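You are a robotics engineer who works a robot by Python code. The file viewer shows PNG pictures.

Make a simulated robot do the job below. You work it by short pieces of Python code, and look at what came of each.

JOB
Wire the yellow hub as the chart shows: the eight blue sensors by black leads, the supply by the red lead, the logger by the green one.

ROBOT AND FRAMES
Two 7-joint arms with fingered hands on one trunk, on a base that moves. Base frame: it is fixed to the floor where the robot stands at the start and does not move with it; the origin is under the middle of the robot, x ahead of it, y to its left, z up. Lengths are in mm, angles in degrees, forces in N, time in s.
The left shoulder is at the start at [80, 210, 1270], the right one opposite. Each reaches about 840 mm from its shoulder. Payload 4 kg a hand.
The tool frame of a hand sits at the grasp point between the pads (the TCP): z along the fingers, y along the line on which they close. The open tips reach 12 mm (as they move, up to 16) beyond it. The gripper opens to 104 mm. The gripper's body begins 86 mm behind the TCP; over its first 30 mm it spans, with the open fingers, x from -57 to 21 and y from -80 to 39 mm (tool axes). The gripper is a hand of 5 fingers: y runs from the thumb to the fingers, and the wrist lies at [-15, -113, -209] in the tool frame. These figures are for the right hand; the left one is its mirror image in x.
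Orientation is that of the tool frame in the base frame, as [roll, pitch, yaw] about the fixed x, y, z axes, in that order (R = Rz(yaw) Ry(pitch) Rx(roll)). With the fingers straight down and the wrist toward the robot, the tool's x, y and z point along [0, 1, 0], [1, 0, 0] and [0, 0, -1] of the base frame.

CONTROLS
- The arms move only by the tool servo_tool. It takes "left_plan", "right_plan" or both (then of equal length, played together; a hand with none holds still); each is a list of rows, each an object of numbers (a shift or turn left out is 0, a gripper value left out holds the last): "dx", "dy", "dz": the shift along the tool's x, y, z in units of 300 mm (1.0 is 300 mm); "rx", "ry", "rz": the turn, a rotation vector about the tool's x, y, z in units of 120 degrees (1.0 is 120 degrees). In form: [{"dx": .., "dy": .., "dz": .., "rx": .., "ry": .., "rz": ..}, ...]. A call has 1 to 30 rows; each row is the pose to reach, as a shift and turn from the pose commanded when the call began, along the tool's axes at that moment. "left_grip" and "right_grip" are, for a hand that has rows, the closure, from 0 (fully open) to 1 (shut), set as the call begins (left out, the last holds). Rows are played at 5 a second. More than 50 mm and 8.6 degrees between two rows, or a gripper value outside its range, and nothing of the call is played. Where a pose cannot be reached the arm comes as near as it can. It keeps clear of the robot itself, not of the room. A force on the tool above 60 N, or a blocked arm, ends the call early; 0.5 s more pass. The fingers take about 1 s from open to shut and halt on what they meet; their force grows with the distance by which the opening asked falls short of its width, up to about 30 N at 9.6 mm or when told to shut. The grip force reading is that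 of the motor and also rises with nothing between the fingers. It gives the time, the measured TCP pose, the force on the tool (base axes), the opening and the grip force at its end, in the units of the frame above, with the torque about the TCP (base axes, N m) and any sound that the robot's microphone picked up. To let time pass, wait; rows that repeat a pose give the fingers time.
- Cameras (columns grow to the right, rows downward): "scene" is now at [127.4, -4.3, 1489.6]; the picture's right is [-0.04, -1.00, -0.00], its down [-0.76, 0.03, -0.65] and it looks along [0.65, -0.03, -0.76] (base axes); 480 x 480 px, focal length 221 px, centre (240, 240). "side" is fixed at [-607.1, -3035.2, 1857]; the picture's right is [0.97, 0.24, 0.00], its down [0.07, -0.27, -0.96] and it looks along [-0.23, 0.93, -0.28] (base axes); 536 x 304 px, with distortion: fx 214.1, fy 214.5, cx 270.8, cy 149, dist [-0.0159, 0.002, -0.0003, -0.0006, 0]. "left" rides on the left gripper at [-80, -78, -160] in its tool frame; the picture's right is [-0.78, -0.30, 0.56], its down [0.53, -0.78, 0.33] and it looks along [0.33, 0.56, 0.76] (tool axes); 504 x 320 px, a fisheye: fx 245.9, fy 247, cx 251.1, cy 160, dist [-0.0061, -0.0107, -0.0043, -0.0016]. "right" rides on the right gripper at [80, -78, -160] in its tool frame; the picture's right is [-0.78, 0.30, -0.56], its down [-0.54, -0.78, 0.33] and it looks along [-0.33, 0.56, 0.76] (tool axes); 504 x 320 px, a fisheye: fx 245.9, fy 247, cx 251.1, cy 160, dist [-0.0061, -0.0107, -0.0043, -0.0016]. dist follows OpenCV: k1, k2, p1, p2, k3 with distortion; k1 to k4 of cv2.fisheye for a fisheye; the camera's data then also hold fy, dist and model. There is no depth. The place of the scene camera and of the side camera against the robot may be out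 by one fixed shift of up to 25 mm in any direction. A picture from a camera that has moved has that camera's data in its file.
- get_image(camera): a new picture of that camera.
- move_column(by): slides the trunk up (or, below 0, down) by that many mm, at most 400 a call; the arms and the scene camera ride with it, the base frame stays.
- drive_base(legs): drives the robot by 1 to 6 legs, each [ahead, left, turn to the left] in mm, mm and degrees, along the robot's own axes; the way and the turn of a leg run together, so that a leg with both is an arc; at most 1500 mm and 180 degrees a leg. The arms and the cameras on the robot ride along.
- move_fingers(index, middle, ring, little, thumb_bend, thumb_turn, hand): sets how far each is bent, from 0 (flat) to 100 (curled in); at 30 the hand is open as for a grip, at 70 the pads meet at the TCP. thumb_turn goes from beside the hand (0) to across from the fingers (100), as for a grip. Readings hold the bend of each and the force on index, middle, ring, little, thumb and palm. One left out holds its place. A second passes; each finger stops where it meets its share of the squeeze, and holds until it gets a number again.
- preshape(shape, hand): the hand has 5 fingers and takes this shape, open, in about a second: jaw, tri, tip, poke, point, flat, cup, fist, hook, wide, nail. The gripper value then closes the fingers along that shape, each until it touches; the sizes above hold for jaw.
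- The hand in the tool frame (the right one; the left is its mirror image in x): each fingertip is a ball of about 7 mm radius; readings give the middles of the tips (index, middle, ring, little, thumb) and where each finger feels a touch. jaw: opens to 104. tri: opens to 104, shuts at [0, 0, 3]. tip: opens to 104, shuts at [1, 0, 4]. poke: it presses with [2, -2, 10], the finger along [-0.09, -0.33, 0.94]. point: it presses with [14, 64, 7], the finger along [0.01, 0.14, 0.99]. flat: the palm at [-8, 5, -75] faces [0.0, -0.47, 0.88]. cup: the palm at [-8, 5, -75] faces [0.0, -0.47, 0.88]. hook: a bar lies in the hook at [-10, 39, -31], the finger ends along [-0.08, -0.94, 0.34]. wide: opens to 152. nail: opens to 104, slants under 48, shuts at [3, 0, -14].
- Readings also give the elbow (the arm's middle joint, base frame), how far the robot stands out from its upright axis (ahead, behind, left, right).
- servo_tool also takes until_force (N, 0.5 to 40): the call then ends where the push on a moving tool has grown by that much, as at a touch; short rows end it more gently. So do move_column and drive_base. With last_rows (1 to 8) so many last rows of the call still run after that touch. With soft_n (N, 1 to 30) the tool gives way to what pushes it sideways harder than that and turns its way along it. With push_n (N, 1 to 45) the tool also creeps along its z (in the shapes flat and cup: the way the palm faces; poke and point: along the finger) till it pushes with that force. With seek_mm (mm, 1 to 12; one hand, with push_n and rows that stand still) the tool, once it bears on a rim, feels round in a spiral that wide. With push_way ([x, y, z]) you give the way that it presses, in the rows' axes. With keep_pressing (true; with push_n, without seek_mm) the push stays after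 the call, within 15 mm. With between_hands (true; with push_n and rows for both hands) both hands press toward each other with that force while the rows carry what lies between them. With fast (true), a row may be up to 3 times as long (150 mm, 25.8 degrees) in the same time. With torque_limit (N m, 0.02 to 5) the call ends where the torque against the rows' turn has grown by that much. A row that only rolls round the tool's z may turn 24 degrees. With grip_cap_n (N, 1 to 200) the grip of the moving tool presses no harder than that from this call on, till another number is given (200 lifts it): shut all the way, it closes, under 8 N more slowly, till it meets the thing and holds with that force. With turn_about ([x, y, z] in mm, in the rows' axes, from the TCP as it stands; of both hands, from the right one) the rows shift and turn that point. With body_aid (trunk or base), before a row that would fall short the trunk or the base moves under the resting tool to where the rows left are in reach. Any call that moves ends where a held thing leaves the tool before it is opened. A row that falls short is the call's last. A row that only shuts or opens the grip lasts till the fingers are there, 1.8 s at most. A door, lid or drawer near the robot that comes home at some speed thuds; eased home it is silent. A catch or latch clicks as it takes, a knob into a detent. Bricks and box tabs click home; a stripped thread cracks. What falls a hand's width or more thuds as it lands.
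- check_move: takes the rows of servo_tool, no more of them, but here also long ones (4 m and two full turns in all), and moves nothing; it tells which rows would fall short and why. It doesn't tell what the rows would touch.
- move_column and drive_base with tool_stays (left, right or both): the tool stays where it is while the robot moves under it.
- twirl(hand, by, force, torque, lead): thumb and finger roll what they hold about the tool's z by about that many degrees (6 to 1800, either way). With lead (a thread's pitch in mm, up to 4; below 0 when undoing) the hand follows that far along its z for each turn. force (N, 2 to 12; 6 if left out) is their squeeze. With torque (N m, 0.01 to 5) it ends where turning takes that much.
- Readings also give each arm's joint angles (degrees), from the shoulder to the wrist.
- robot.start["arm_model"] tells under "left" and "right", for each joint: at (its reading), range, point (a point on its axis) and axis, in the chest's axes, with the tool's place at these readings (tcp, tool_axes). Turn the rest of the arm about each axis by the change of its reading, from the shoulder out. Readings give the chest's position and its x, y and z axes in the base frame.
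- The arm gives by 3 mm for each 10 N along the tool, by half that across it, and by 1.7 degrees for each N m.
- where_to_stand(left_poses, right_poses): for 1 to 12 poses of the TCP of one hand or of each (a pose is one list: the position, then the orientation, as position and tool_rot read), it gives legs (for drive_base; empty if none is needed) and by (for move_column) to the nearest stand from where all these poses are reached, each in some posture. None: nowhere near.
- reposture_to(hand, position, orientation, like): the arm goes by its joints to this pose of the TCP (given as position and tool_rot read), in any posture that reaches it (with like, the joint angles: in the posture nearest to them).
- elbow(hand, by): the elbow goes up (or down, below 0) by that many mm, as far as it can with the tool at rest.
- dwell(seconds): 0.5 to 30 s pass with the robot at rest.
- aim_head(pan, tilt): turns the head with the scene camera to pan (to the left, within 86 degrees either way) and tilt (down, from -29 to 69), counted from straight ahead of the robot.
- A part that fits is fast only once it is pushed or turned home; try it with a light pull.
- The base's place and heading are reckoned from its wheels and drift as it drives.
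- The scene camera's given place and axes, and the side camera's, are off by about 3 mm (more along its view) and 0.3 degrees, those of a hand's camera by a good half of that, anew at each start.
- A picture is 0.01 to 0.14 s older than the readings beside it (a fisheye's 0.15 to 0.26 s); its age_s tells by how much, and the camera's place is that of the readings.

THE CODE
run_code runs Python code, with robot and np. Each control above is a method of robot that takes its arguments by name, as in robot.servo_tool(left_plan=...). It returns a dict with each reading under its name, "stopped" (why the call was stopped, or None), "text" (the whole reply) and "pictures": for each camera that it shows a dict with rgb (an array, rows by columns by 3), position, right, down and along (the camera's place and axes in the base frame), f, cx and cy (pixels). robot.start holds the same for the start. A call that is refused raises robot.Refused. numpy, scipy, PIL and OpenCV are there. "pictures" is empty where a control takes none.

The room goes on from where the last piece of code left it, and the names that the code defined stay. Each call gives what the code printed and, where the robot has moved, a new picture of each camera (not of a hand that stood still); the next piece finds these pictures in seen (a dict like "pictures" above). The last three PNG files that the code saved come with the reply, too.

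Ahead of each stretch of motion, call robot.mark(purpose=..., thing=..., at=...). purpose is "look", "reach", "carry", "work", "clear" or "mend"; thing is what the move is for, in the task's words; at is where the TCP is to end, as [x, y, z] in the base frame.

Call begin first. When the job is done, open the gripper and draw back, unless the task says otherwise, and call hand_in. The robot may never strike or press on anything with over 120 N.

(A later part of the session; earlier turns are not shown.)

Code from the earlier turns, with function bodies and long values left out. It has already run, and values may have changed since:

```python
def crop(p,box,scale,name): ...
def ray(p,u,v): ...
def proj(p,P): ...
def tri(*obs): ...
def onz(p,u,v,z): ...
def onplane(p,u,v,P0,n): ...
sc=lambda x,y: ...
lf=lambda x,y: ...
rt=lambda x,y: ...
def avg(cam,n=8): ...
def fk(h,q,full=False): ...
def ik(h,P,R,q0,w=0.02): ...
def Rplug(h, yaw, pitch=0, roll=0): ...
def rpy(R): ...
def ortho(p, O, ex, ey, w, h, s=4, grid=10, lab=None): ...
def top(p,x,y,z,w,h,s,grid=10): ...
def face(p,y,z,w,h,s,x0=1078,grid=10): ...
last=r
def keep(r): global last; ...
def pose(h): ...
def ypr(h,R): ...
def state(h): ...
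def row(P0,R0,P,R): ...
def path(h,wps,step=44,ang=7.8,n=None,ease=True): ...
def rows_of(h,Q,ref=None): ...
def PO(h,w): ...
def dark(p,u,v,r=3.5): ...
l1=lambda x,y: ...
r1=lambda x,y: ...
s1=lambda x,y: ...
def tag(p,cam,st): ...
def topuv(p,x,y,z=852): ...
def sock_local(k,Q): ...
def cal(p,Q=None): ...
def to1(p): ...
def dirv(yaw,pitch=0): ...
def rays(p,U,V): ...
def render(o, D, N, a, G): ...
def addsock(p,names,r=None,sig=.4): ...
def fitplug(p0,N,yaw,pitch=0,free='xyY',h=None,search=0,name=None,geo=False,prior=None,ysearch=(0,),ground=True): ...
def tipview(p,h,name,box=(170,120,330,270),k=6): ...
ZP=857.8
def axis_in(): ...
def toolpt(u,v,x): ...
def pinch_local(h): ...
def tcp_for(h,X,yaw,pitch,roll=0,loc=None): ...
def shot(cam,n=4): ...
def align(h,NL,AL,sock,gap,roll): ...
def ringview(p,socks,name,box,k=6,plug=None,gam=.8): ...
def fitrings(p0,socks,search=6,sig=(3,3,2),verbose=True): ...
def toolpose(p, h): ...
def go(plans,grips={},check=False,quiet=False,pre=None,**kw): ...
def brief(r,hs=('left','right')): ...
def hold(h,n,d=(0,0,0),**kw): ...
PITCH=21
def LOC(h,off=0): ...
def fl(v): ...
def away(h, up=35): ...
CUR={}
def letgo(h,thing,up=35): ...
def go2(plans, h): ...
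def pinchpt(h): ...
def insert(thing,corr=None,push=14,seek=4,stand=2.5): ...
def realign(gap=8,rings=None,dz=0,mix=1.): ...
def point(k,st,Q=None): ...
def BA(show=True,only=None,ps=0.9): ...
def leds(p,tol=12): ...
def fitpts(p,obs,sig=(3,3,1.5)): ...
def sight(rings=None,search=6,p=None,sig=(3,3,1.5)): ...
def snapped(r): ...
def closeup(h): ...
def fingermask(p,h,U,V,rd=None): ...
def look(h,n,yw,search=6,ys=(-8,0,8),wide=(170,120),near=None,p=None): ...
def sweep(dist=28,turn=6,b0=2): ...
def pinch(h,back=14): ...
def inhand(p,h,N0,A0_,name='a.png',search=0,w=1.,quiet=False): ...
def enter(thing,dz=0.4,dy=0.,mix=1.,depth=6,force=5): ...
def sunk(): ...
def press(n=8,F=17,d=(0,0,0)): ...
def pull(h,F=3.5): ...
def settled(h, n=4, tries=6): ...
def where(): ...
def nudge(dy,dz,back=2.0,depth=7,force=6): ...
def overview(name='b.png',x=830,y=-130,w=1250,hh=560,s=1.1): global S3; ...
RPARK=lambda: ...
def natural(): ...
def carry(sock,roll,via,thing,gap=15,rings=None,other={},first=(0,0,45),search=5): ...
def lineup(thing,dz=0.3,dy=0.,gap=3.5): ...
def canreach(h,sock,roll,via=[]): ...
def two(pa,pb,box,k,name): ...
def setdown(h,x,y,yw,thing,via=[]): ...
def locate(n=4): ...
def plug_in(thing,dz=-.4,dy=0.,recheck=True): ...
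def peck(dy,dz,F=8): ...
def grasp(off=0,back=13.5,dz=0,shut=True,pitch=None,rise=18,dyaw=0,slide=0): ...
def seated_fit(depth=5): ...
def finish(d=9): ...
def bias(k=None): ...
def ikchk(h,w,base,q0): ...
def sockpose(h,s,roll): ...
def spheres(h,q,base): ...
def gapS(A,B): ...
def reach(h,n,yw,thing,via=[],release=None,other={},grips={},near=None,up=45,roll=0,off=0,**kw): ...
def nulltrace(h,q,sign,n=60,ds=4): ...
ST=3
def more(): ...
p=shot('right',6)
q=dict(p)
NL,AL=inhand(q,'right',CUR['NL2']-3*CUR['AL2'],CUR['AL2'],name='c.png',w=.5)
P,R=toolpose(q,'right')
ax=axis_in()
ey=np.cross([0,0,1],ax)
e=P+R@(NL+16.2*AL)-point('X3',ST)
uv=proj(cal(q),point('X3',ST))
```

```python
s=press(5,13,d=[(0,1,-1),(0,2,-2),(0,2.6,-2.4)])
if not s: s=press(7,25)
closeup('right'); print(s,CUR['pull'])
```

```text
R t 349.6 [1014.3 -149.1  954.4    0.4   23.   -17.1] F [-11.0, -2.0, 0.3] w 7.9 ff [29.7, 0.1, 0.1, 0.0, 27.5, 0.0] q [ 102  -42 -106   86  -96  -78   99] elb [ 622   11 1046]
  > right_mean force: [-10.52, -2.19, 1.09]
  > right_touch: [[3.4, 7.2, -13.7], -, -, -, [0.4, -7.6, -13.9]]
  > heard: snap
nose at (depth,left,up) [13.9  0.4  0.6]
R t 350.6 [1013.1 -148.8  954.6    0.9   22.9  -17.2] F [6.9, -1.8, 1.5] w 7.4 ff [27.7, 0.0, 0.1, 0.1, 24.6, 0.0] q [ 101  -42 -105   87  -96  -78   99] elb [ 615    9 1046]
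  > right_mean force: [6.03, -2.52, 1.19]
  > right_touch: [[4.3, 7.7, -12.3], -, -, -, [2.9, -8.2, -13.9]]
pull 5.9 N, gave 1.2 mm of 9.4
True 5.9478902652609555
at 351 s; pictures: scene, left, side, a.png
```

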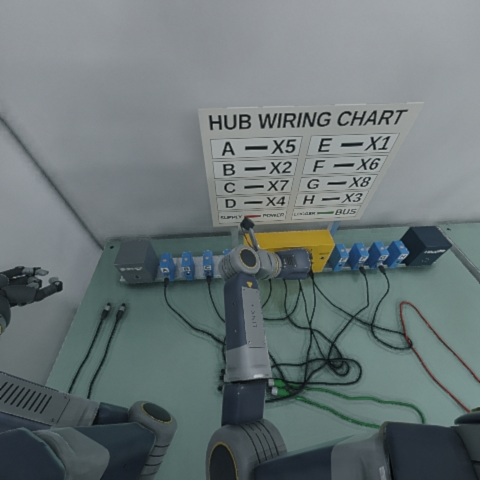

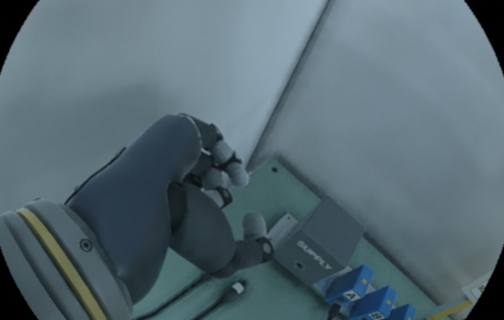

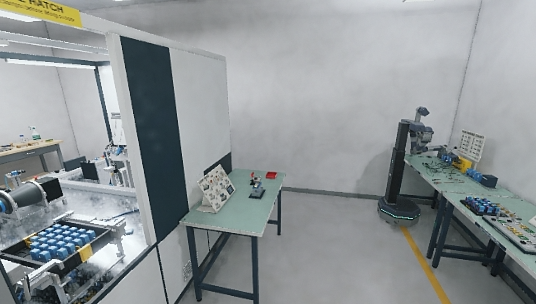

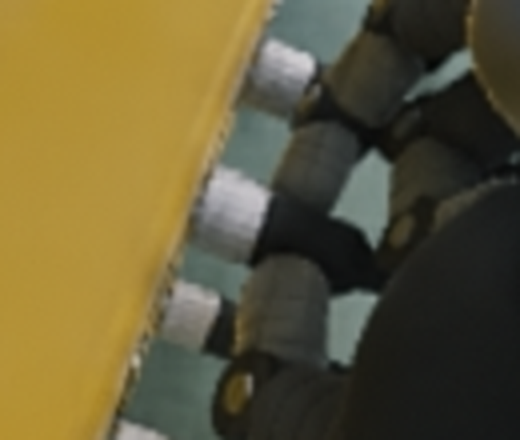

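```python
overview(x=780,y=-150,w=800,hh=400,s=1.6)
def route(h,wps,n=30):
    Q=path(h,wps,step=20,ang=4); idx=np.unique(np.linspace(0,len(Q)-1,n).round().astype(int))
    t=robot.check_move(**{h+'_plan':rows_of(h,Q[idx])})['text']; return t.split('\n')[0][:420]
n=np.array([737,52,ZP]); yw=60
hov=tcp_for('right',n-20*dirv(yw)+(0,0,45),yw,PITCH,-14,loc=LOC('right',5)); low=tcp_for('right',n-13*dirv(yw)+30*dirv(yw+90),yw+6,PITCH,loc=LOC('right'))
wH=sockpose('right','H',0)
a=[away('right'),(900,-110,1000,15,21,-14),(790,0,965,48,21,-14),hov]
print(route('right',a+[low]))
for via in ([(740,20,960,58,21,0),(830,-150,1010,35,21,0),(900,-400,990,10,21,0)],[(740,20,940,58,21,0),(780,-150,980,50,21,0),(880,-420,980,20,21,0)]):
    print(route('right',a+[low]+via+[wH-(60,0,0,0,0,0),wH]))
```

```text
every row is in reach
right hand would fall short: row 18, 19, 20, 21, 22, 23, 24, 25, 26, 27, 28, 29, 30 (row 18: the arm would meet the robot's body; short by 8.0 mm and 1.0 degrees; another posture of the arm reaches the last pose; with body_aid the robot looks for a place from which the rows are in reach)
right hand would fall short: row 17, 18, 19, 20, 21, 22, 23, 24, 25, 26, 27, 28, 29, 30 (row 17: the arm would meet the robot's body; short by 10.0 mm and 0.0 degrees; another posture of the arm reaches the last pose; with body_aid the robot looks for a place from which the rows are in reach)
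at 351 s; pictures: scene, side, b.png
```

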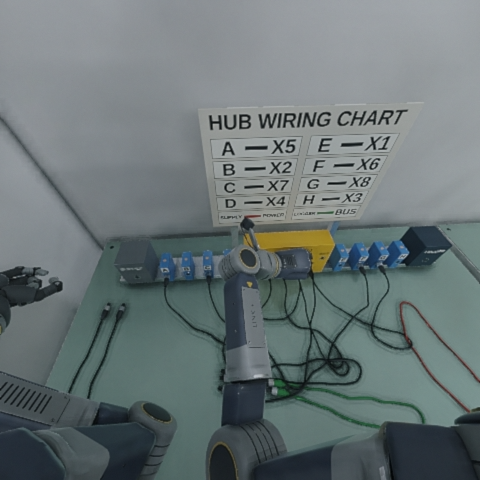

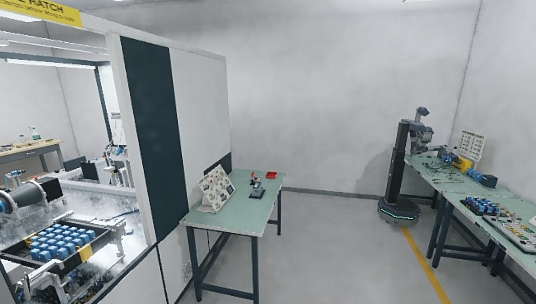

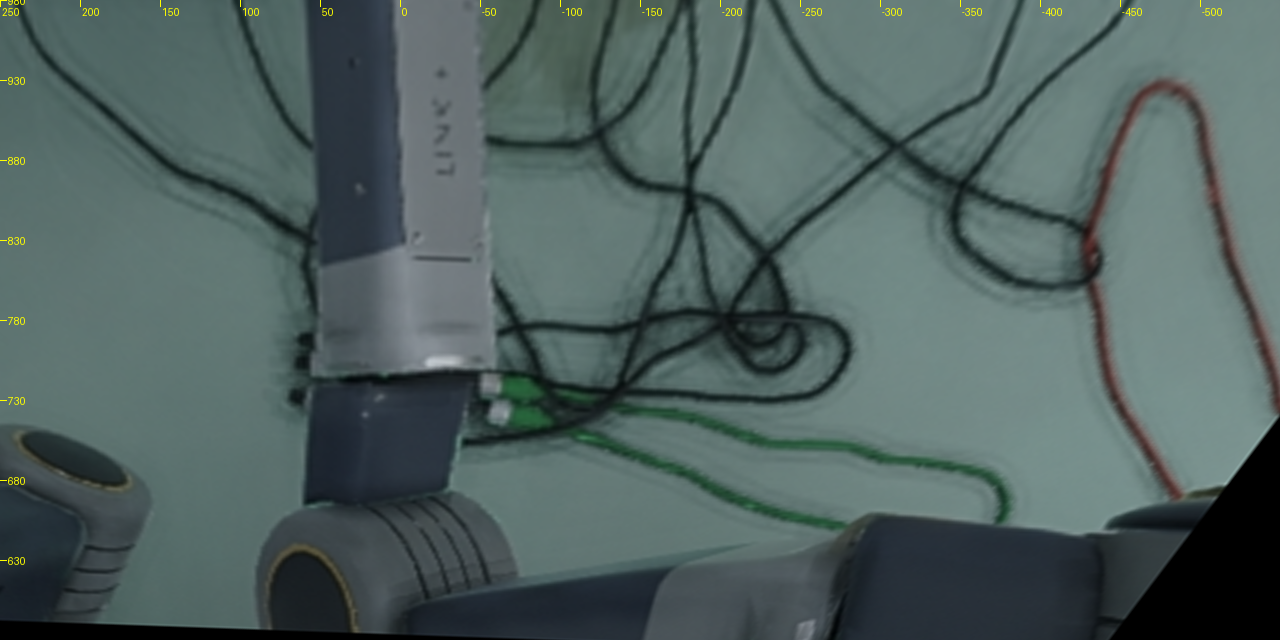

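```python
def fam(h,w,base,q0):
    q,e,d=ikchk(h,w,base,q0); q,_=ik(h,np.array(w[:3])-(base[0],base[1],1270),Rplug(h,*w[3:]),q*1.,w=1e-3)
    A=nulltrace(h,q,1,90)[::-1]+nulltrace(h,q,-1,90); off=np.r_[np.array(base)-last['robot x, y, heading'][:2],0]
    for q_,e_ in A[::7]: print('  ',np.round(q_).astype(int),np.round(e_+off-(base[0],base[1],0)))
for base in((517,26),(450,26)):
    for nm,w in(('hov',hov),('via',np.array([800,-20,980,45,21,-10.]))):
        print(base,nm); fam('right',w,base,[60,-25,-90,110,-80,-90,90])
```

```text
(517, 26) hov
   [  15  -65  -52  108 -114  -44  114] [-195. -153. 1154.]
   [  4 -52 -57 108 -99 -59 108] [-167. -208. 1095.]
   [ -6 -40 -61 108 -88 -73 107] [-121. -247. 1047.]
   [-20 -26 -60 108 -77 -88 109] [ -50. -274. 1005.]
   [ -39  -16  -52  108  -68 -100  113] [  13. -282.  985.]
   [ -60  -11  -36  108  -62 -106  116] [  50. -280.  979.]
   [ -81   -9  -19  108  -59 -110  118] [  73. -277.  977.]
   [-101   -9    0  108  -55 -113  120] [  91. -274.  977.]
(517, 26) via
   [ 29 -65 -67 125 -98 -53  85] [-171.  -90. 1150.]
   [ 22 -48 -72 125 -88 -71  84] [-140. -142. 1074.]
   [ 15 -33 -75 125 -80 -87  86] [ -90. -184. 1022.]
   [   5  -17  -74  125  -71 -103   90] [ -14. -222.  984.]
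   [ -14   -7  -61  125  -64 -113   94] [  37. -238.  974.]
(450, 26) hov
   [  31  -65  -51  109 -109  -30  101] [-167.  -80. 1152.]
   [ 21 -52 -57 109 -94 -45  95] [-156. -140. 1094.]
   [  8 -38 -60 109 -83 -62  96] [-115. -200. 1039.]
   [ -5 -26 -59 109 -74 -75  99] [ -62. -239. 1005.]
   [-24 -16 -49 109 -66 -86 103] [  -5. -264.  986.]
   [-45 -12 -33 109 -61 -92 106] [  31. -273.  980.]
   [-67 -10 -16 109 -58 -96 109] [  54. -277.  978.]
   [-87 -10   2 109 -55 -99 111] [  74. -280.  978.]
(450, 26) via
   [ 49 -64 -71 121 -89 -46  69] [-116.  -16. 1145.]
   [ 43 -47 -78 121 -80 -63  71] [ -98.  -72. 1068.]
   [ 39 -29 -84 121 -71 -81  75] [ -50. -133. 1009.]
   [ 37 -14 -91 121 -63 -95  81] [   8. -182.  979.]
   [  48   -4 -109  121  -56 -104   86] [  55. -212.  970.]
   [  68   -2 -129  121  -55 -105   88] [  64. -217.  970.]
at 351 s; pictures: none, as the robot has not moved
```

```python
for a in ([away('right'),(900,-110,1000,15,21,-14),(790,0,965,48,21,-14),hov],[away('right'),(900,-100,975,15,21,-14),(800,10,920,48,21,-14),hov]):
  print('A',route('right',a+[low]))
  for via in ([(715,50,900,66,21,0),(830,20,930,55,21,0),(900,-150,975,30,21,0),(910,-400,975,10,21,0)],[(715,50,900,66,21,0),(830,60,930,66,21,0),(900,-100,975,50,21,0),(910,-400,975,15,21,0)],[(715,50,900,66,21,0),(830,20,930,55,21,15),(900,-150,975,30,21,20),(910,-400,975,10,21,10)]):
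    print(route('right',a+[low]+via+[wH-(60,0,0,0,0,0),wH])[:200])
```

```text
A every row is in reach
every row is in reach
every row is in reach
every row is in reach
A every row is in reach
every row is in reach
every row is in reach
every row is in reach
at 351 s; pictures: scene, side
```

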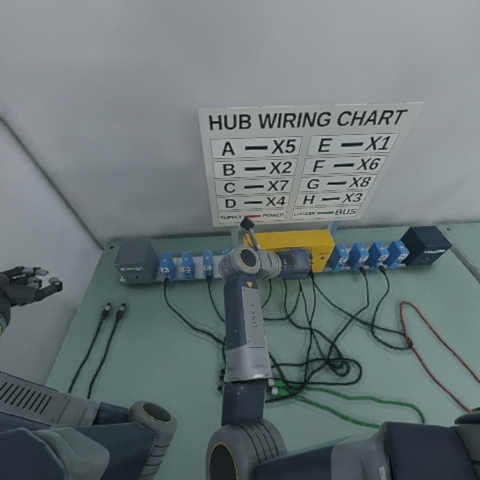

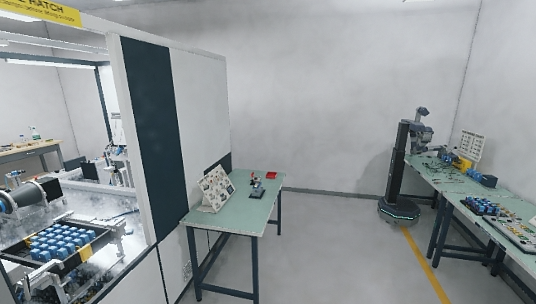

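```python
reach('right',(731,52),68,'black lead for sensor H, other plug',via=[(900,-100,985,15,21,-14),(800,10,935,50,21,-14)],release='right',roll=-14,off=5,near=11)
```

```text
R t 354.2 [717.7  37.7 886.3  67.8  21.1 -14. ] F [-0.3, -0.7, 0.1] w 23.6 ff [0.0, 0.0, 0.0, 0.0, 0.0, 0.1] q [-20 -36 -55 111 -82 -75 106] elb [ 432 -268 1031]
plug (array([725.3,  54.4, 857.8]), 69.55239218704202, 0.0)
at 354 s; pictures: scene, right, side, a.png
```

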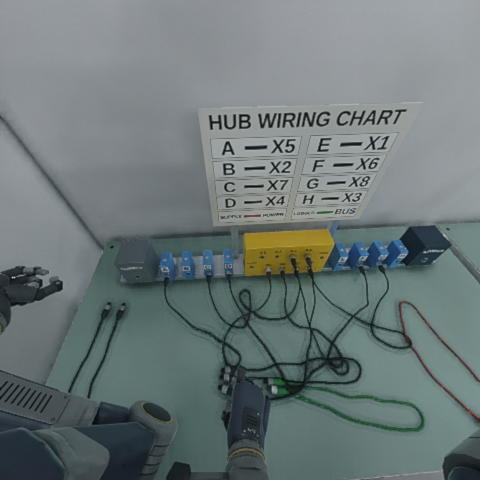

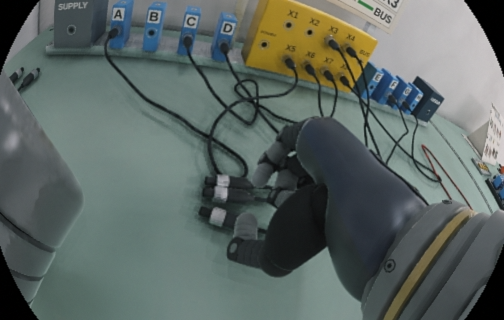

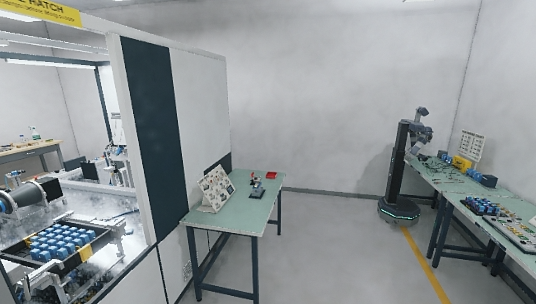

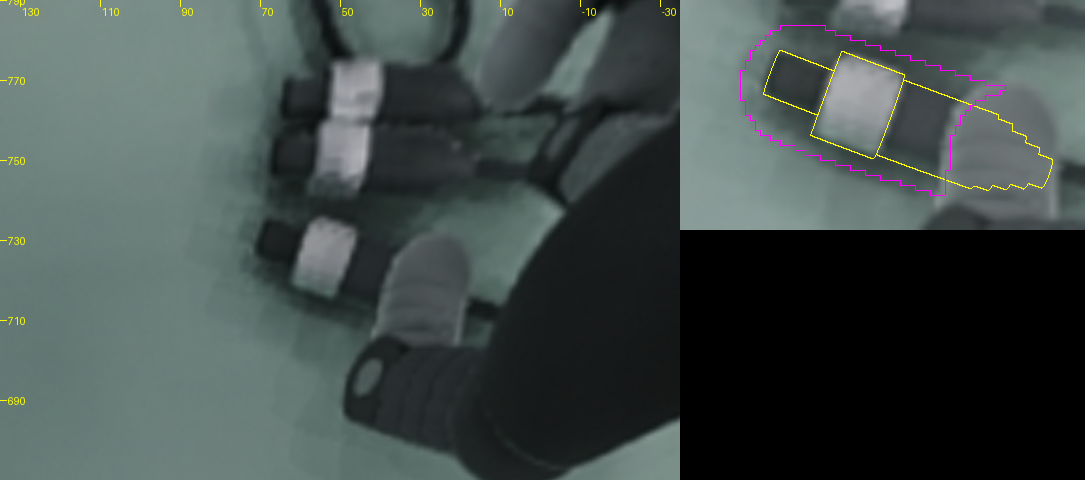

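```python
CUR['yw']=72; n=CUR['n']; yw=72
low=tcp_for('right',n-13*dirv(yw)+20*dirv(yw+90),yw+3,PITCH,loc=LOC('right',5)); t=route('right',[low],5); print(t)
if t.startswith('every'): sweep(20,3,12)
```

```text
every row is in reach
R t 356.7 [699.3  52.3 847.3  74.7  21.3   0.1] F [1.3, 0.5, 1.4] w 22.9 ff [0.8, 0.6, 0.0, 0.1, 0.1, 0.1] q [-22 -37 -46 113 -63 -64  97] elb [ 428 -274 1036]
  > right_touch: [[0.7, 12.2, -12.5], [-10.4, 7.1, -22.7], -, -, -]
plug (array([703.6,  59. , 857.8]), 82.88501381575398, 0.0)
at 357 s; pictures: scene, right, side, a.png
```

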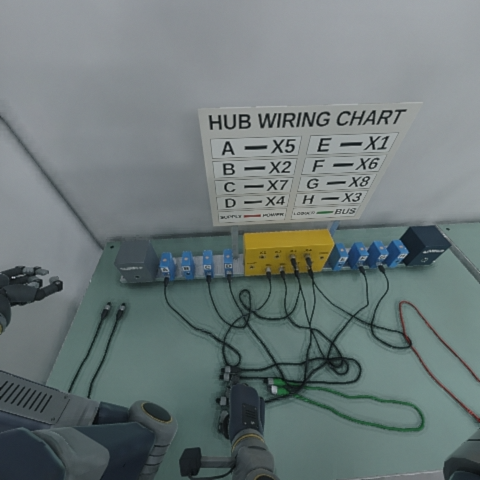

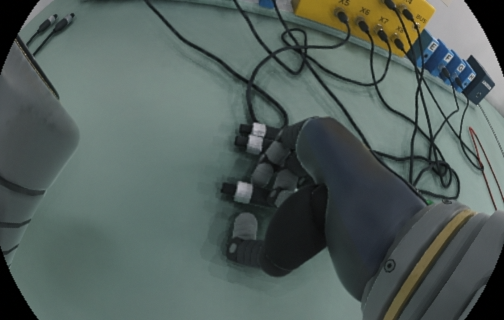

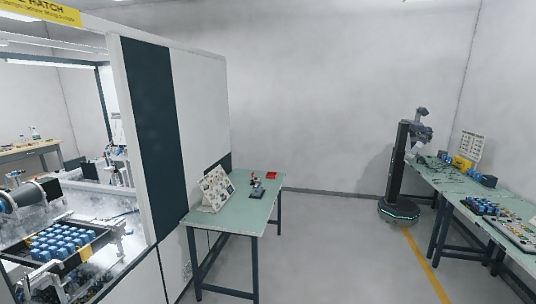

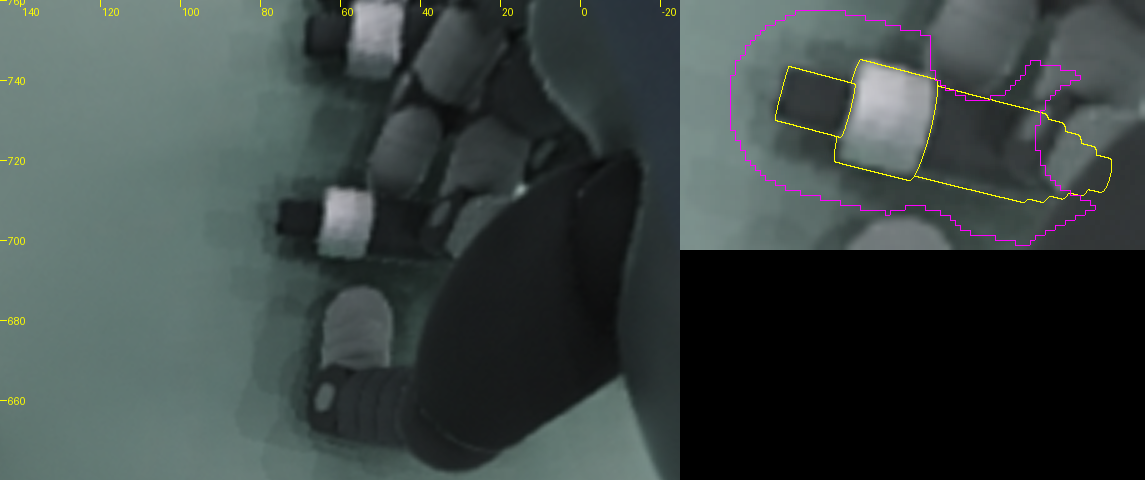

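```python
CUR['yw']=85
ok=grasp(rise=2,off=2.5,dyaw=-1,back=14.5); print(ok)
V=[[(720,45,960,80,35,0),(790,-10,1040,65,50,0),(880,-200,1040,35,40,0),(910,-400,985,10,25,0)],
   [(720,45,950,80,30,0),(810,10,1000,65,38,0),(890,-170,1020,35,32,0),(910,-400,985,10,23,0)],
   [(705,50,900,82,21,0),(830,20,950,60,21,0),(900,-150,990,30,21,0),(910,-400,975,10,21,0)]]
for via in V: print(route('right',via+[wH-(60,0,0,0,0,0),wH])[:200])
```

```text
R t 357.6 [702.8  44.7 843.8  84.2  21.1   0.1] F [-0.5, 0.3, 2.1] w 22.7 ff [0.3, 0.7, 0.1, 0.1, 1.8, 0.0] q [-29 -38 -36 116 -54 -55  86] elb [ 431 -294 1045]
  > right_touch: [[-2.3, 14.6, -7.2], [-11.0, 4.4, -23.2], -, -, [-1.8, -21.8, -6.9]]
R t 359.5 [703.7  45.4 843.3  84.2  21.1   0. ] F [1.1, -1.4, 4.1] w 11.4 ff [7.8, 0.1, 0.0, 0.1, 4.4, 0.0] q [-29 -38 -36 116 -55 -55  87] elb [ 434 -294 1044]
  > right_mean force: [0.19, -0.26, 2.95]
  > right_touch: [[0.8, 9.5, -10.7], -, -, -, [2.7, -9.0, -14.4]]
in hand: nut [15.7 -0.5 -9.8] skew -3.0
True
right hand would fall short: row 8, 9, 10, 11, 12, 13, 14, 15, 16, 17, 18, 19, 20, 21, 22, 23, 24, 25, 26, 27, 28, 29, 30 (row 8: the arm would meet the robot's body; short by 30.0 mm and 5.0 degrees;
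every row is in reach
every row is in reach
at 360 s; pictures: scene, right, side, c.png
```

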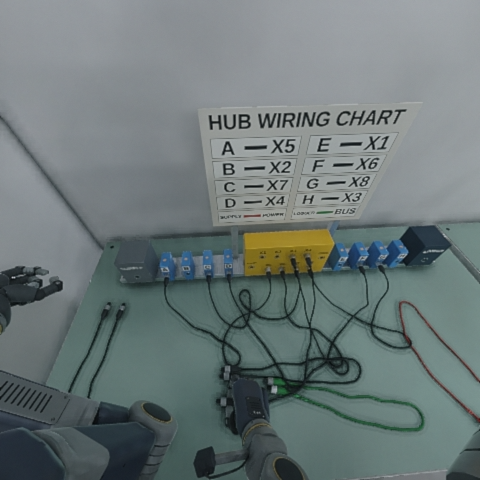

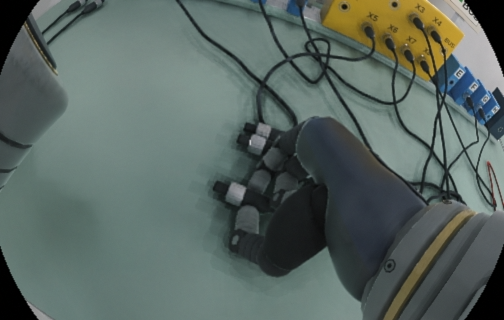

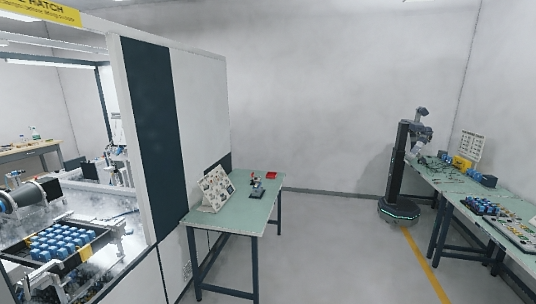

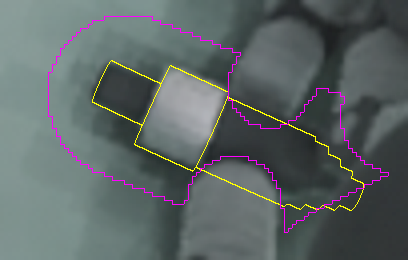

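```python
def carry(sock,roll,via,thing,gap=15,rings=None,other={},first=(0,0,45),search=5):
    h=CUR['h']; natural()
    w=align(h,CUR['NL'],CUR['AL'],sock,gap,roll); CUR.update(sock=sock,roll=roll,rings=rings)
    W=([state(h)+np.r_[first,0,0,0]] if first is not None else [])+list(via)+[w+np.r_[-42*axis_in()+(0,0,10),0,0,0],w]
    plans={h:W,**other}
    if not go({h:W+[w+np.r_[(gap+22)*axis_in(),0,0,0]],**other},check=True,step=20,ang=4): return False
    robot.mark(purpose='carry',thing=thing,at=fl(w[:3]+(gap+10)*axis_in()))
    r=go2(plans,h)
    if not r['stopped']: sight(rings,p=settled(h,6),search=search)
print(carry('H',4,[(730,50,940,80,26,0),(835,22,988,64,30,0),(900,-160,1015,35,28,0),(910,-400,985,10,23,2)],'black lead to sensor H',rings=['H'],first=(0,0,40)))
```

```text
R t 366.1 [ 997.7 -491.6  888.6    4.3   21.3    3.6] F [0.0, 0.2, -0.5] w 8.4 ff [12.0, 0.0, 0.0, 0.0, 11.8, 0.0] q [ 35  20   1  86 -15 -70  58] elb [ 669 -235  981]
  > right_touch: [[4.0, 6.7, -14.1], -, -, -, [3.5, -9.1, -14.1]]
camera shift [ 2.   1.2 -0.5] ['lG', 'lH'] rms px 0.04
nut [1011.2 -489.3  902.9] yaw 1.3 pitch -0.0 | tool nut [16.9 -0.1 -9.4] tip [32.   0.8 -3.6] lean 21.3 skew 3.3
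tip - socket (along,left,up) [-13.1   2.9  -0.6]
None
at 367 s; pictures: scene, right, side, a.png
```

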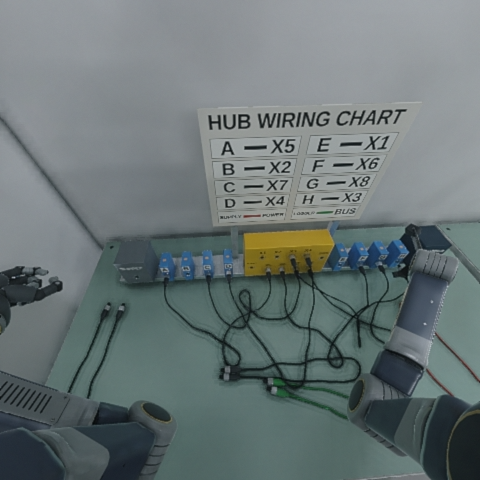

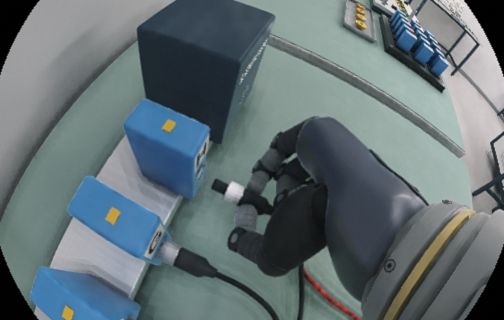

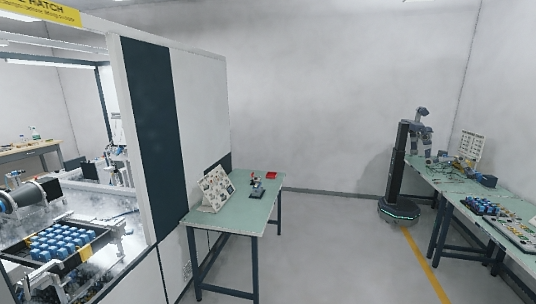

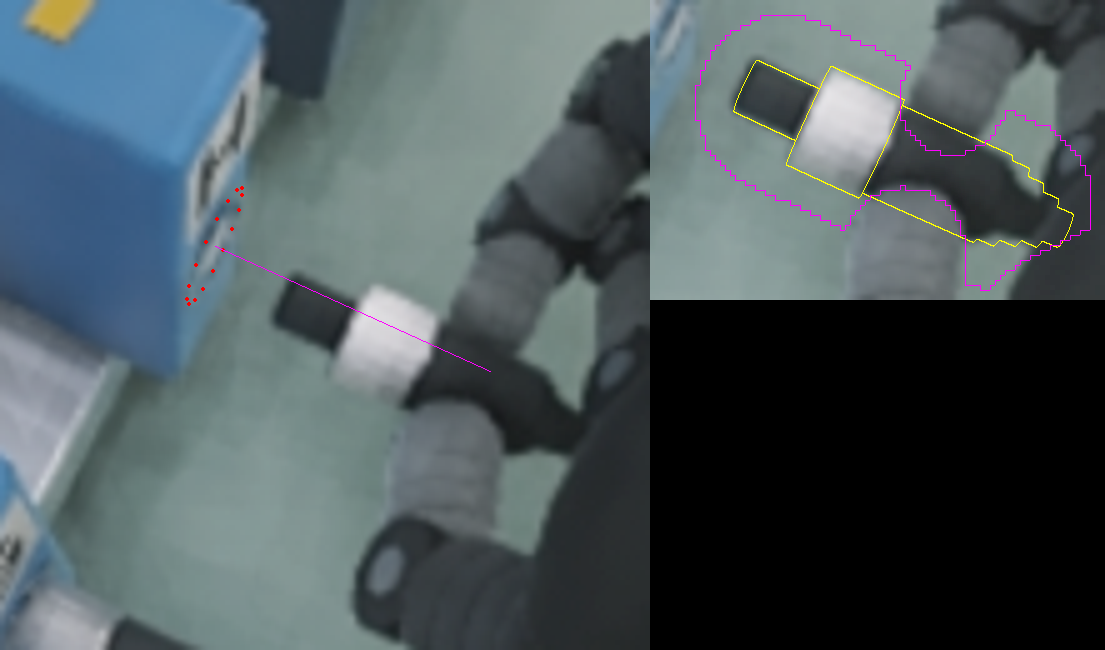

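```python
def noseoff():
    h=CUR['h']; P,R=pose(h); ax=axis_in(); d=P+R@CUR['tipL']-CUR['home']; return np.array([d@ax,d@np.cross([0,0,1],ax),d[2]])
def square(F,n,lead=0.):
    h=CUR['h']; ey=np.cross([0,0,1],axis_in()); th=-pose(h)[1][:,1]; e=noseoff()
    c=np.clip(-e[1],-2.5,2.5)*ey+np.array([0,0,np.clip(.6-e[2],-2.5,2.5)])+th*(.3+lead); c-=(c@axis_in())*axis_in()
    return press(n,F,d=[c*.4,c*.8,c])
def plug_in(thing,dz=-.4,dy=0.,recheck=True):
    h=CUR['h']; ax=axis_in(); ey=np.cross([0,0,1],ax); lineup(thing,dz=dz,dy=dy,gap=5); c=np.zeros(3)
    if recheck:
        q,e=locate(); print('after line-up',e); c=np.clip(-(e[1]-dy),-2,2)*ey*.85+np.array([0,0,np.clip(-(e[2]-dz),-2,2)*.6])
    CUR['home']=CUR['home']+c*.5
    hold(h,9,d=c,push_n=9,way=ax); d=sunk(); CUR['pull']=0
    if d>4.8:
        s=square(20,8,.9)
        if not s and noseoff()[0]>9: s=square(24,6)
    closeup(h); return CUR['pull']>1.5
print(plug_in('black lead into sensor H',**bias(1.2)))
```

```text
R t 367.6 [1006.  -493.9  890.3    4.9   21.3    4.3] F [-0.2, 0.5, -0.4] w 8.4 ff [11.5, 0.0, 0.1, 0.0, 11.5, 0.0] q [ 35  22   1  85 -14 -71  58] elb [ 676 -239  986]
  > right_touch: [[3.4, 6.2, -13.6], -, -, -, [3.3, -9.3, -13.4]]
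camera shift [ 3.6  1.1 -1.7] ['lG', 'lH'] rms px 0.10
after line-up [-4.9  0.2  1.2]
R t 369.8 [1016.4 -495.5  890.4    4.8   21.4    4.3] F [-8.1, 1.8, -0.5] w 7.8 ff [26.2, 0.0, 0.0, 0.0, 27.6, 0.1] q [ 34  24   1  82 -15 -70  59] elb [ 683 -241  988]
  > right_mean force: [-4.9, 0.3, -0.62]
  > right_touch: [[2.7, 5.3, -12.0], -, -, -, [3.8, -8.4, -13.0]]
nose at (depth,left,up) [ 5.5 -2.1  0.2]
R t 371.8 [1023.5 -492.9  889.2    4.3   21.3    4.3] F [-13.3, -2.8, 0.3] w 7.7 ff [30.0, 0.1, 0.1, 0.0, 28.2, 0.1] q [ 33  25   1  81 -16 -71  61] elb [ 690 -243  991]
  > right_mean force: [-16.75, -1.67, -0.09]
  > right_touch: [[4.3, 6.0, -12.1], -, -, -, [3.2, -7.8, -13.7]]
  > heard: snap
nose at (depth,left,up) [12.7  0.  -1.1]
R t 373.1 [1020.3 -491.3  891.2    4.8   21.5    4.2] F [2.6, -2.8, -1.4] w 6.8 ff [28.1, 0.1, 0.0, 0.0, 24.1, 0.0] q [ 34  24   1  82 -15 -70  60] elb [ 684 -242  986]
  > right_mean force: [1.43, -2.73, -1.61]
  > right_touch: [[5.7, 7.0, -11.9], -, -, -, [4.3, -8.0, -14.2]]
pull 1.3 N, gave 3.2 mm of 10.9
False
at 373 s; pictures: scene, right, side, a.png
```

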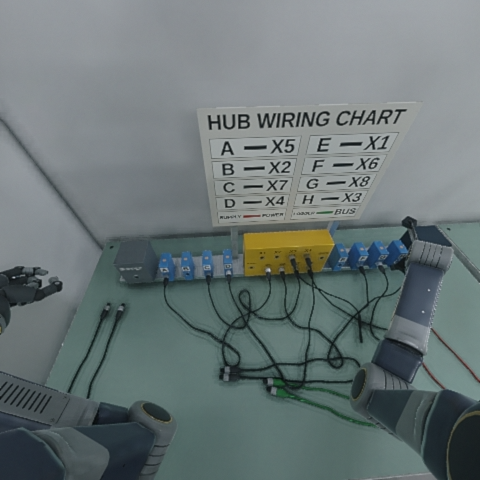

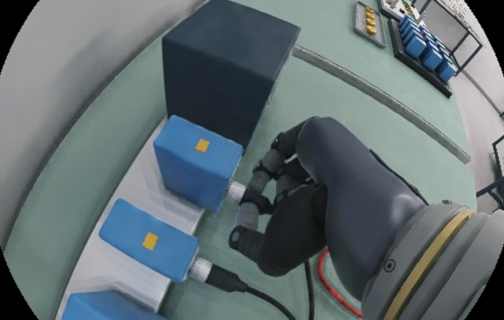

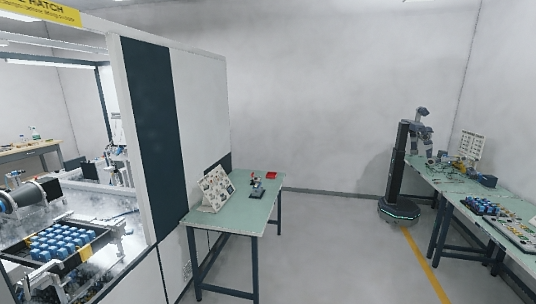

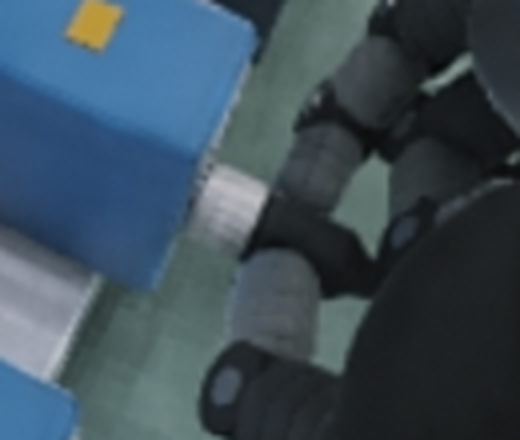

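```python
def pull(h,F=4.5):
    ax=axis_in(); Fv=np.array(last[h+'_ft_force']); f0=min(Fv@ax,np.array(last[h+'_mean force'])@ax); d=float(np.clip((F-f0)/1.55,1.5,19)); Pc=pinchpt(h); side=(Fv-(Fv@ax)*ax)*.3
    r=hold(h,5,d=[side*.5-ax*d*.4,side-ax*d*.8,side-ax*d]); f=np.array(r[h+'_mean force'])@ax
    print('pull %.1f N, gave %.1f mm of %.1f'%(f,(Pc-pinchpt(h))@ax,d)); return f
Pc=pinchpt('right'); r=hold('right',3,d=[-axis_in()*1.6]); gave=(Pc-pinchpt('right'))@axis_in(); print('gave',gave)
pS=shot('scene',4); fs=[fitplug(pS,(*n,ZP),y,search=6) for n,y in(((937,359),-5),((940,403),-3))]; print(fs)
if r['right_mean force'][0]>3 and gave<1.5:
    print(reach('left',fs[0][0],fs[0][1],'black lead for sensor B',via=[(915,365,960,-12,30,-3)],release='right',other={'right':[(900,-430,1020,40,21,0)]},near=14))
```

```text
R t 373.9 [1020.1 -491.2  891.4    4.9   21.5    4.2] F [5.8, -2.7, -2.1] w 6.8 ff [27.9, 0.1, 0.0, 0.1, 23.8, 0.0] q [ 34  24   1  82 -15 -71  60] elb [ 684 -241  986]
  > right_mean force: [5.29, -2.31, -1.43]
  > right_touch: [[6.0, 6.0, -10.8], -, -, -, [3.5, -7.5, -14.1]]
gave 0.19554557650490126
[(array([936. , 356.2, 857.8]), -4.738539791237997, 0.0), (array([939.6, 399.5, 857.8]), -3.4205569520050854, 0.0)]
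L t 376.5 [919.9 358.7 887.9  -4.8  21.1  -0.2] F [-0.5, -0.4, 0.7] w 22.3 ff [0.0, 0.1, 0.0, 0.1, 0.0, 0.0] q [-77  43 116 114 -48 -50  48] elb [ 627   22 1058]
R t 376.5 [ 898.3 -429.2 1020.7   40.    20.8   -0.1] F [-0.2, 0.0, 0.1] w 23.2 ff [0.2, 0.0, 0.0, 0.1, 0.1, 0.0] q [ 48  18   7 119  18 -99  11] elb [ 648 -240  979]
plug (array([935.6, 357.1, 857.8]), -3.3999301776661155, 0.0)
None
at 377 s; pictures: scene, right, left, side, a.png
```

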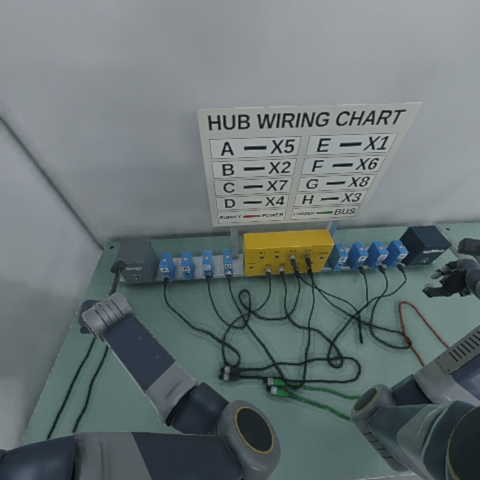

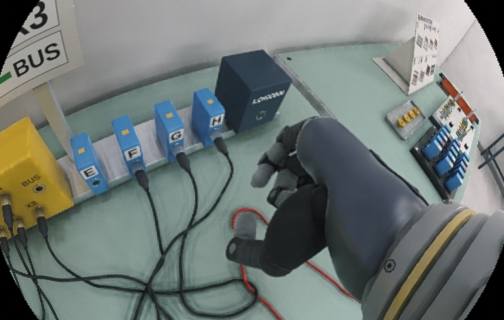

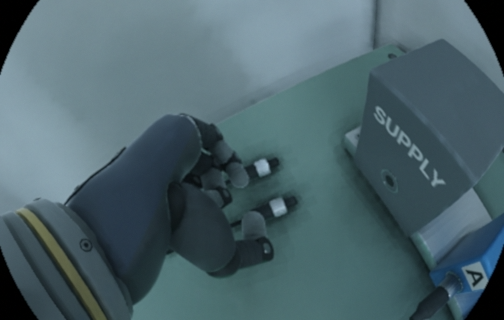

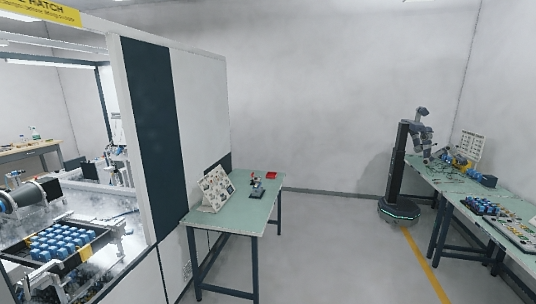

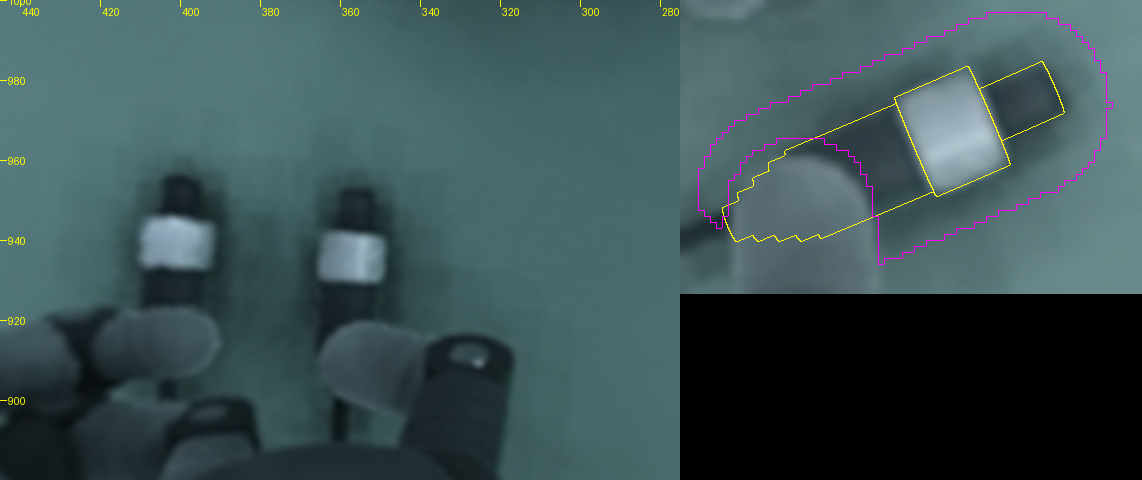

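```python
wX=sockpose('left','X2',-20); low=tcp_for('left',CUR['n']-13*dirv(-3),-5,PITCH,loc=LOC('left'))
for via in ([(915,340,900,-4,21,0),(910,180,990,0,21,-8),(915,0,1000,0,21,-16)],[(915,340,900,-4,21,0),(920,180,960,-10,21,-15),(925,0,985,-5,21,-20)]):
    print(route('left',[low]+via+[wX-(70,0,0,0,0,0),wX]))
B3=last['robot x, y, heading'][:2]
print(ikchk('left',wX,B3,[-20,40,20,70,0,-80,60]))
for s in(1,-1):
    for q,e in nulltrace('left',last['left_joint angles'],s)[::6]: print(s,np.round(q).astype(int),np.round(e))
```

```text
every row is in reach
every row is in reach
(array([ -52,   55,    9,   48,  -32, -106,  144]), 0.0, 531)
1 [-77  43 116 114 -48 -50  48] [ 624.   26. 1058.]
1 [-68  56 120 114 -48 -39  34] [ 673.   -7. 1112.]
1 [-60  67 125 114 -43 -30  18] [ 719.  -16. 1165.]
1 [-54  75 129 114 -34 -24   0] [ 755.   -9. 1208.]
1 [-49  81 133 114 -22 -20 -18] [ 781.    3. 1238.]
1 [-44  86 137 114  -8 -18 -37] [ 800.   18. 1262.]
1 [-40  89 140 114   5 -18 -55] [ 816.   35. 1283.]
1 [-35  93 145 114  19 -19 -73] [ 832.   56. 1303.]
-1 [-77  43 116 114 -48 -50  48] [ 624.   26. 1058.]
-1 [-88  30 115 114 -45 -61  60] [ 583.   79. 1015.]
-1 [-102   18  120  114  -41  -70   71] [556. 138. 989.]
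at 377 s; pictures: scene, side
```

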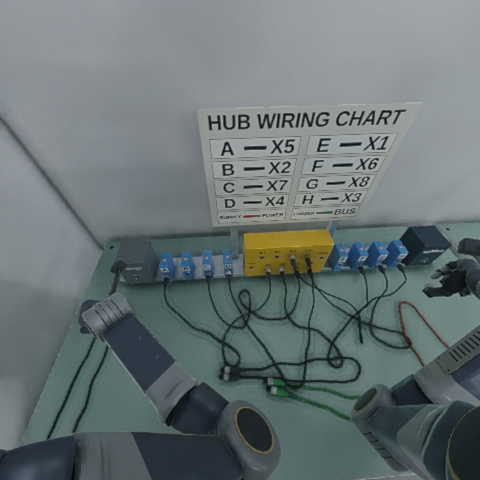

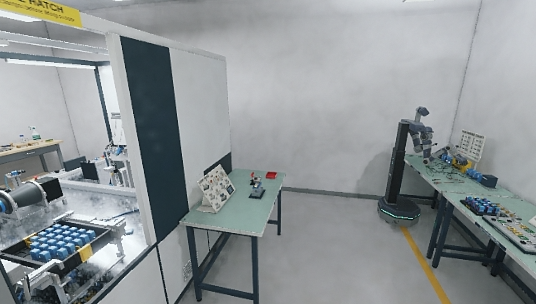

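```python
CUR['yw']=-4
if grasp(slide=6,back=14):
    print(carry('X2',-20,[(912,200,985,0,21,-8),(915,10,1000,0,21,-16)],'black lead for sensor B, to hub socket X2',rings=['X2','X1','BUS'],first=(0,0,50)))
```

```text
L t 378.4 [923.6 349.2 844.1  -6.8  20.9   0.1] F [-0.3, 0.1, 0.5] w 23.3 ff [0.1, 0.0, 0.0, 0.0, 1.4, 0.1] q [-80  41 122 107 -47 -43  52] elb [ 617   28 1052]
  > left_touch: [-, -, -, -, [2.6, -23.9, -6.8]]
L t 381.1 [923.4 350.2 843.4  -6.7  21.    0.3] F [0.1, -1.1, 2.5] w 10.6 ff [5.5, 0.1, 0.0, 0.0, 6.4, 0.0] q [-80  41 122 106 -47 -43  52] elb [ 616   27 1052]
  > left_mean force: [-0.43, -0.62, 3.03]
  > left_touch: [[-3.5, 7.6, -12.7], -, -, -, [-2.0, -9.8, -14.1]]
in hand: nut [-16.4  -2.3  -9.6] skew -5.6
L t 385.6 [ 984.5 -106.9  950.9    5.7   19.7  -20.3] F [0.0, 0.9, 0.1] w 7.4 ff [13.7, 0.0, 0.0, 0.0, 13.3, 0.1] q [-82  75  86  59 -99 -80 131] elb [ 622  -53 1190]
  > left_touch: [[-2.4, 5.9, -13.1], -, -, -, [-3.2, -8.8, -13.6]]
camera shift [ 1.9 -0.2  0.2] {'X2': 0.54, 'X1': 0.62, 'BUS': 0.0}
nut [ 998.9 -102.5  966.2] yaw 2.9 pitch -1.1 | tool nut [-16.8  -2.7  -9. ] tip [-31.8  -3.3  -3. ] lean 21.7 skew -2.4
tip - socket (along,left,up) [-13.   -0.9  -0.4]
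None
at 386 s; pictures: scene, left, side, c.png, a.png
```

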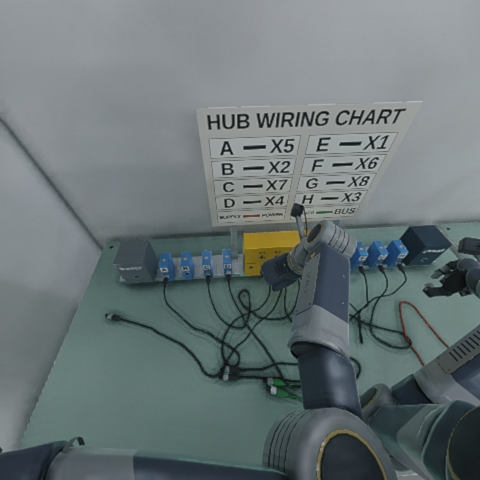

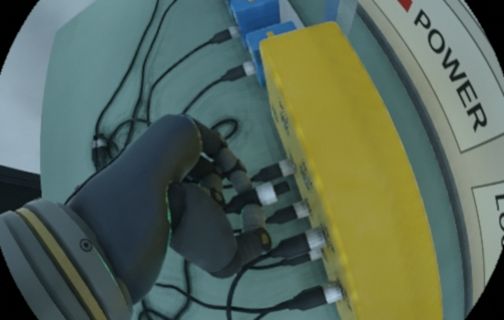

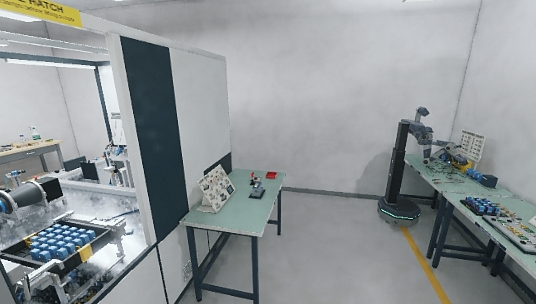

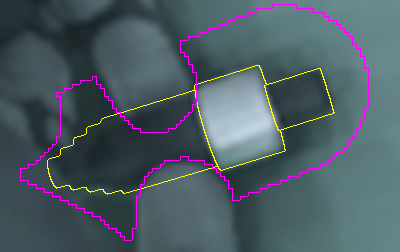

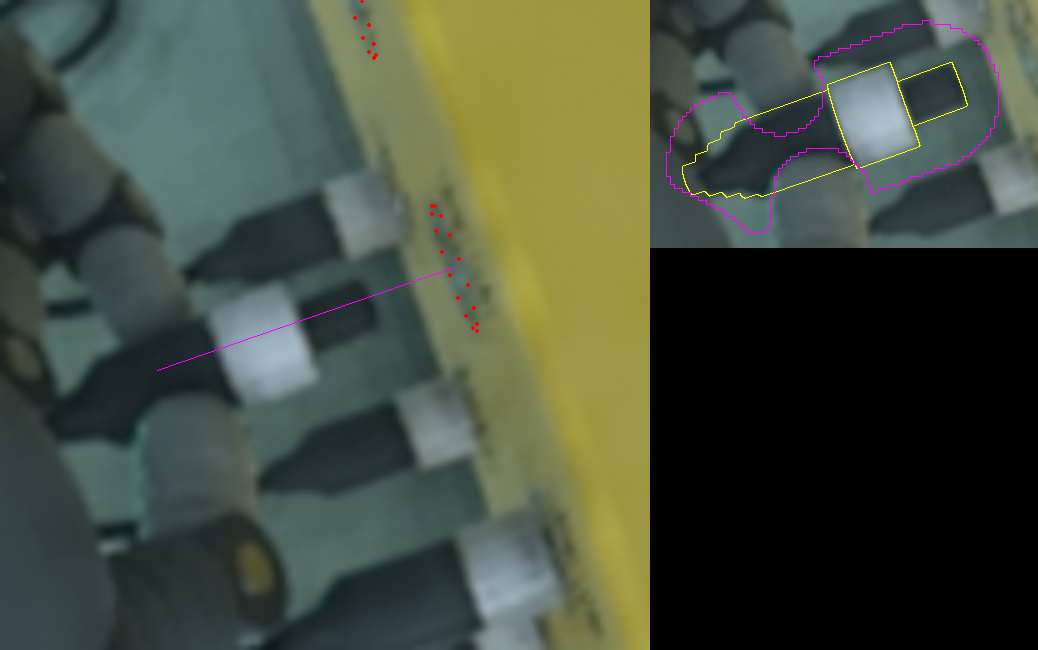

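```python
CUR['rings']=['X2','X1','POWER']
print(bias(1.2)); print(plug_in('black lead into hub socket X2',recheck=False,**bias(1.0)))
```

```text
{'dy': -0.10478861742175341, 'dz': 1.188822420617457}
L t 386.7 [ 992.3 -104.3  952.2    4.2   20.6  -20. ] F [-0.4, 0.6, -0.4] w 7.4 ff [13.7, 0.0, 0.1, 0.0, 13.1, 0.0] q [-81  74  86  58 -99 -80 130] elb [ 624  -55 1188]
  > left_touch: [[-2.4, 5.7, -13.2], -, -, -, [-3.6, -8.7, -14.5]]
L t 388.7 [1000.6 -104.4  952.     4.4   20.6  -19.9] F [-9.6, 1.3, 0.1] w 7.5 ff [28.1, 0.0, 0.1, 0.0, 25.7, 0.0] q [-80  74  85  56 -99 -80 130] elb [ 634  -55 1188]
  > left_mean force: [-5.73, 0.97, -0.25]
  > left_touch: [[-2.9, 6.6, -13.4], -, -, -, [-3.1, -7.8, -14.2]]
nose at (depth,left,up) [3.  0.5 0.1]
False
at 389 s; pictures: scene, left, side, a.png
```

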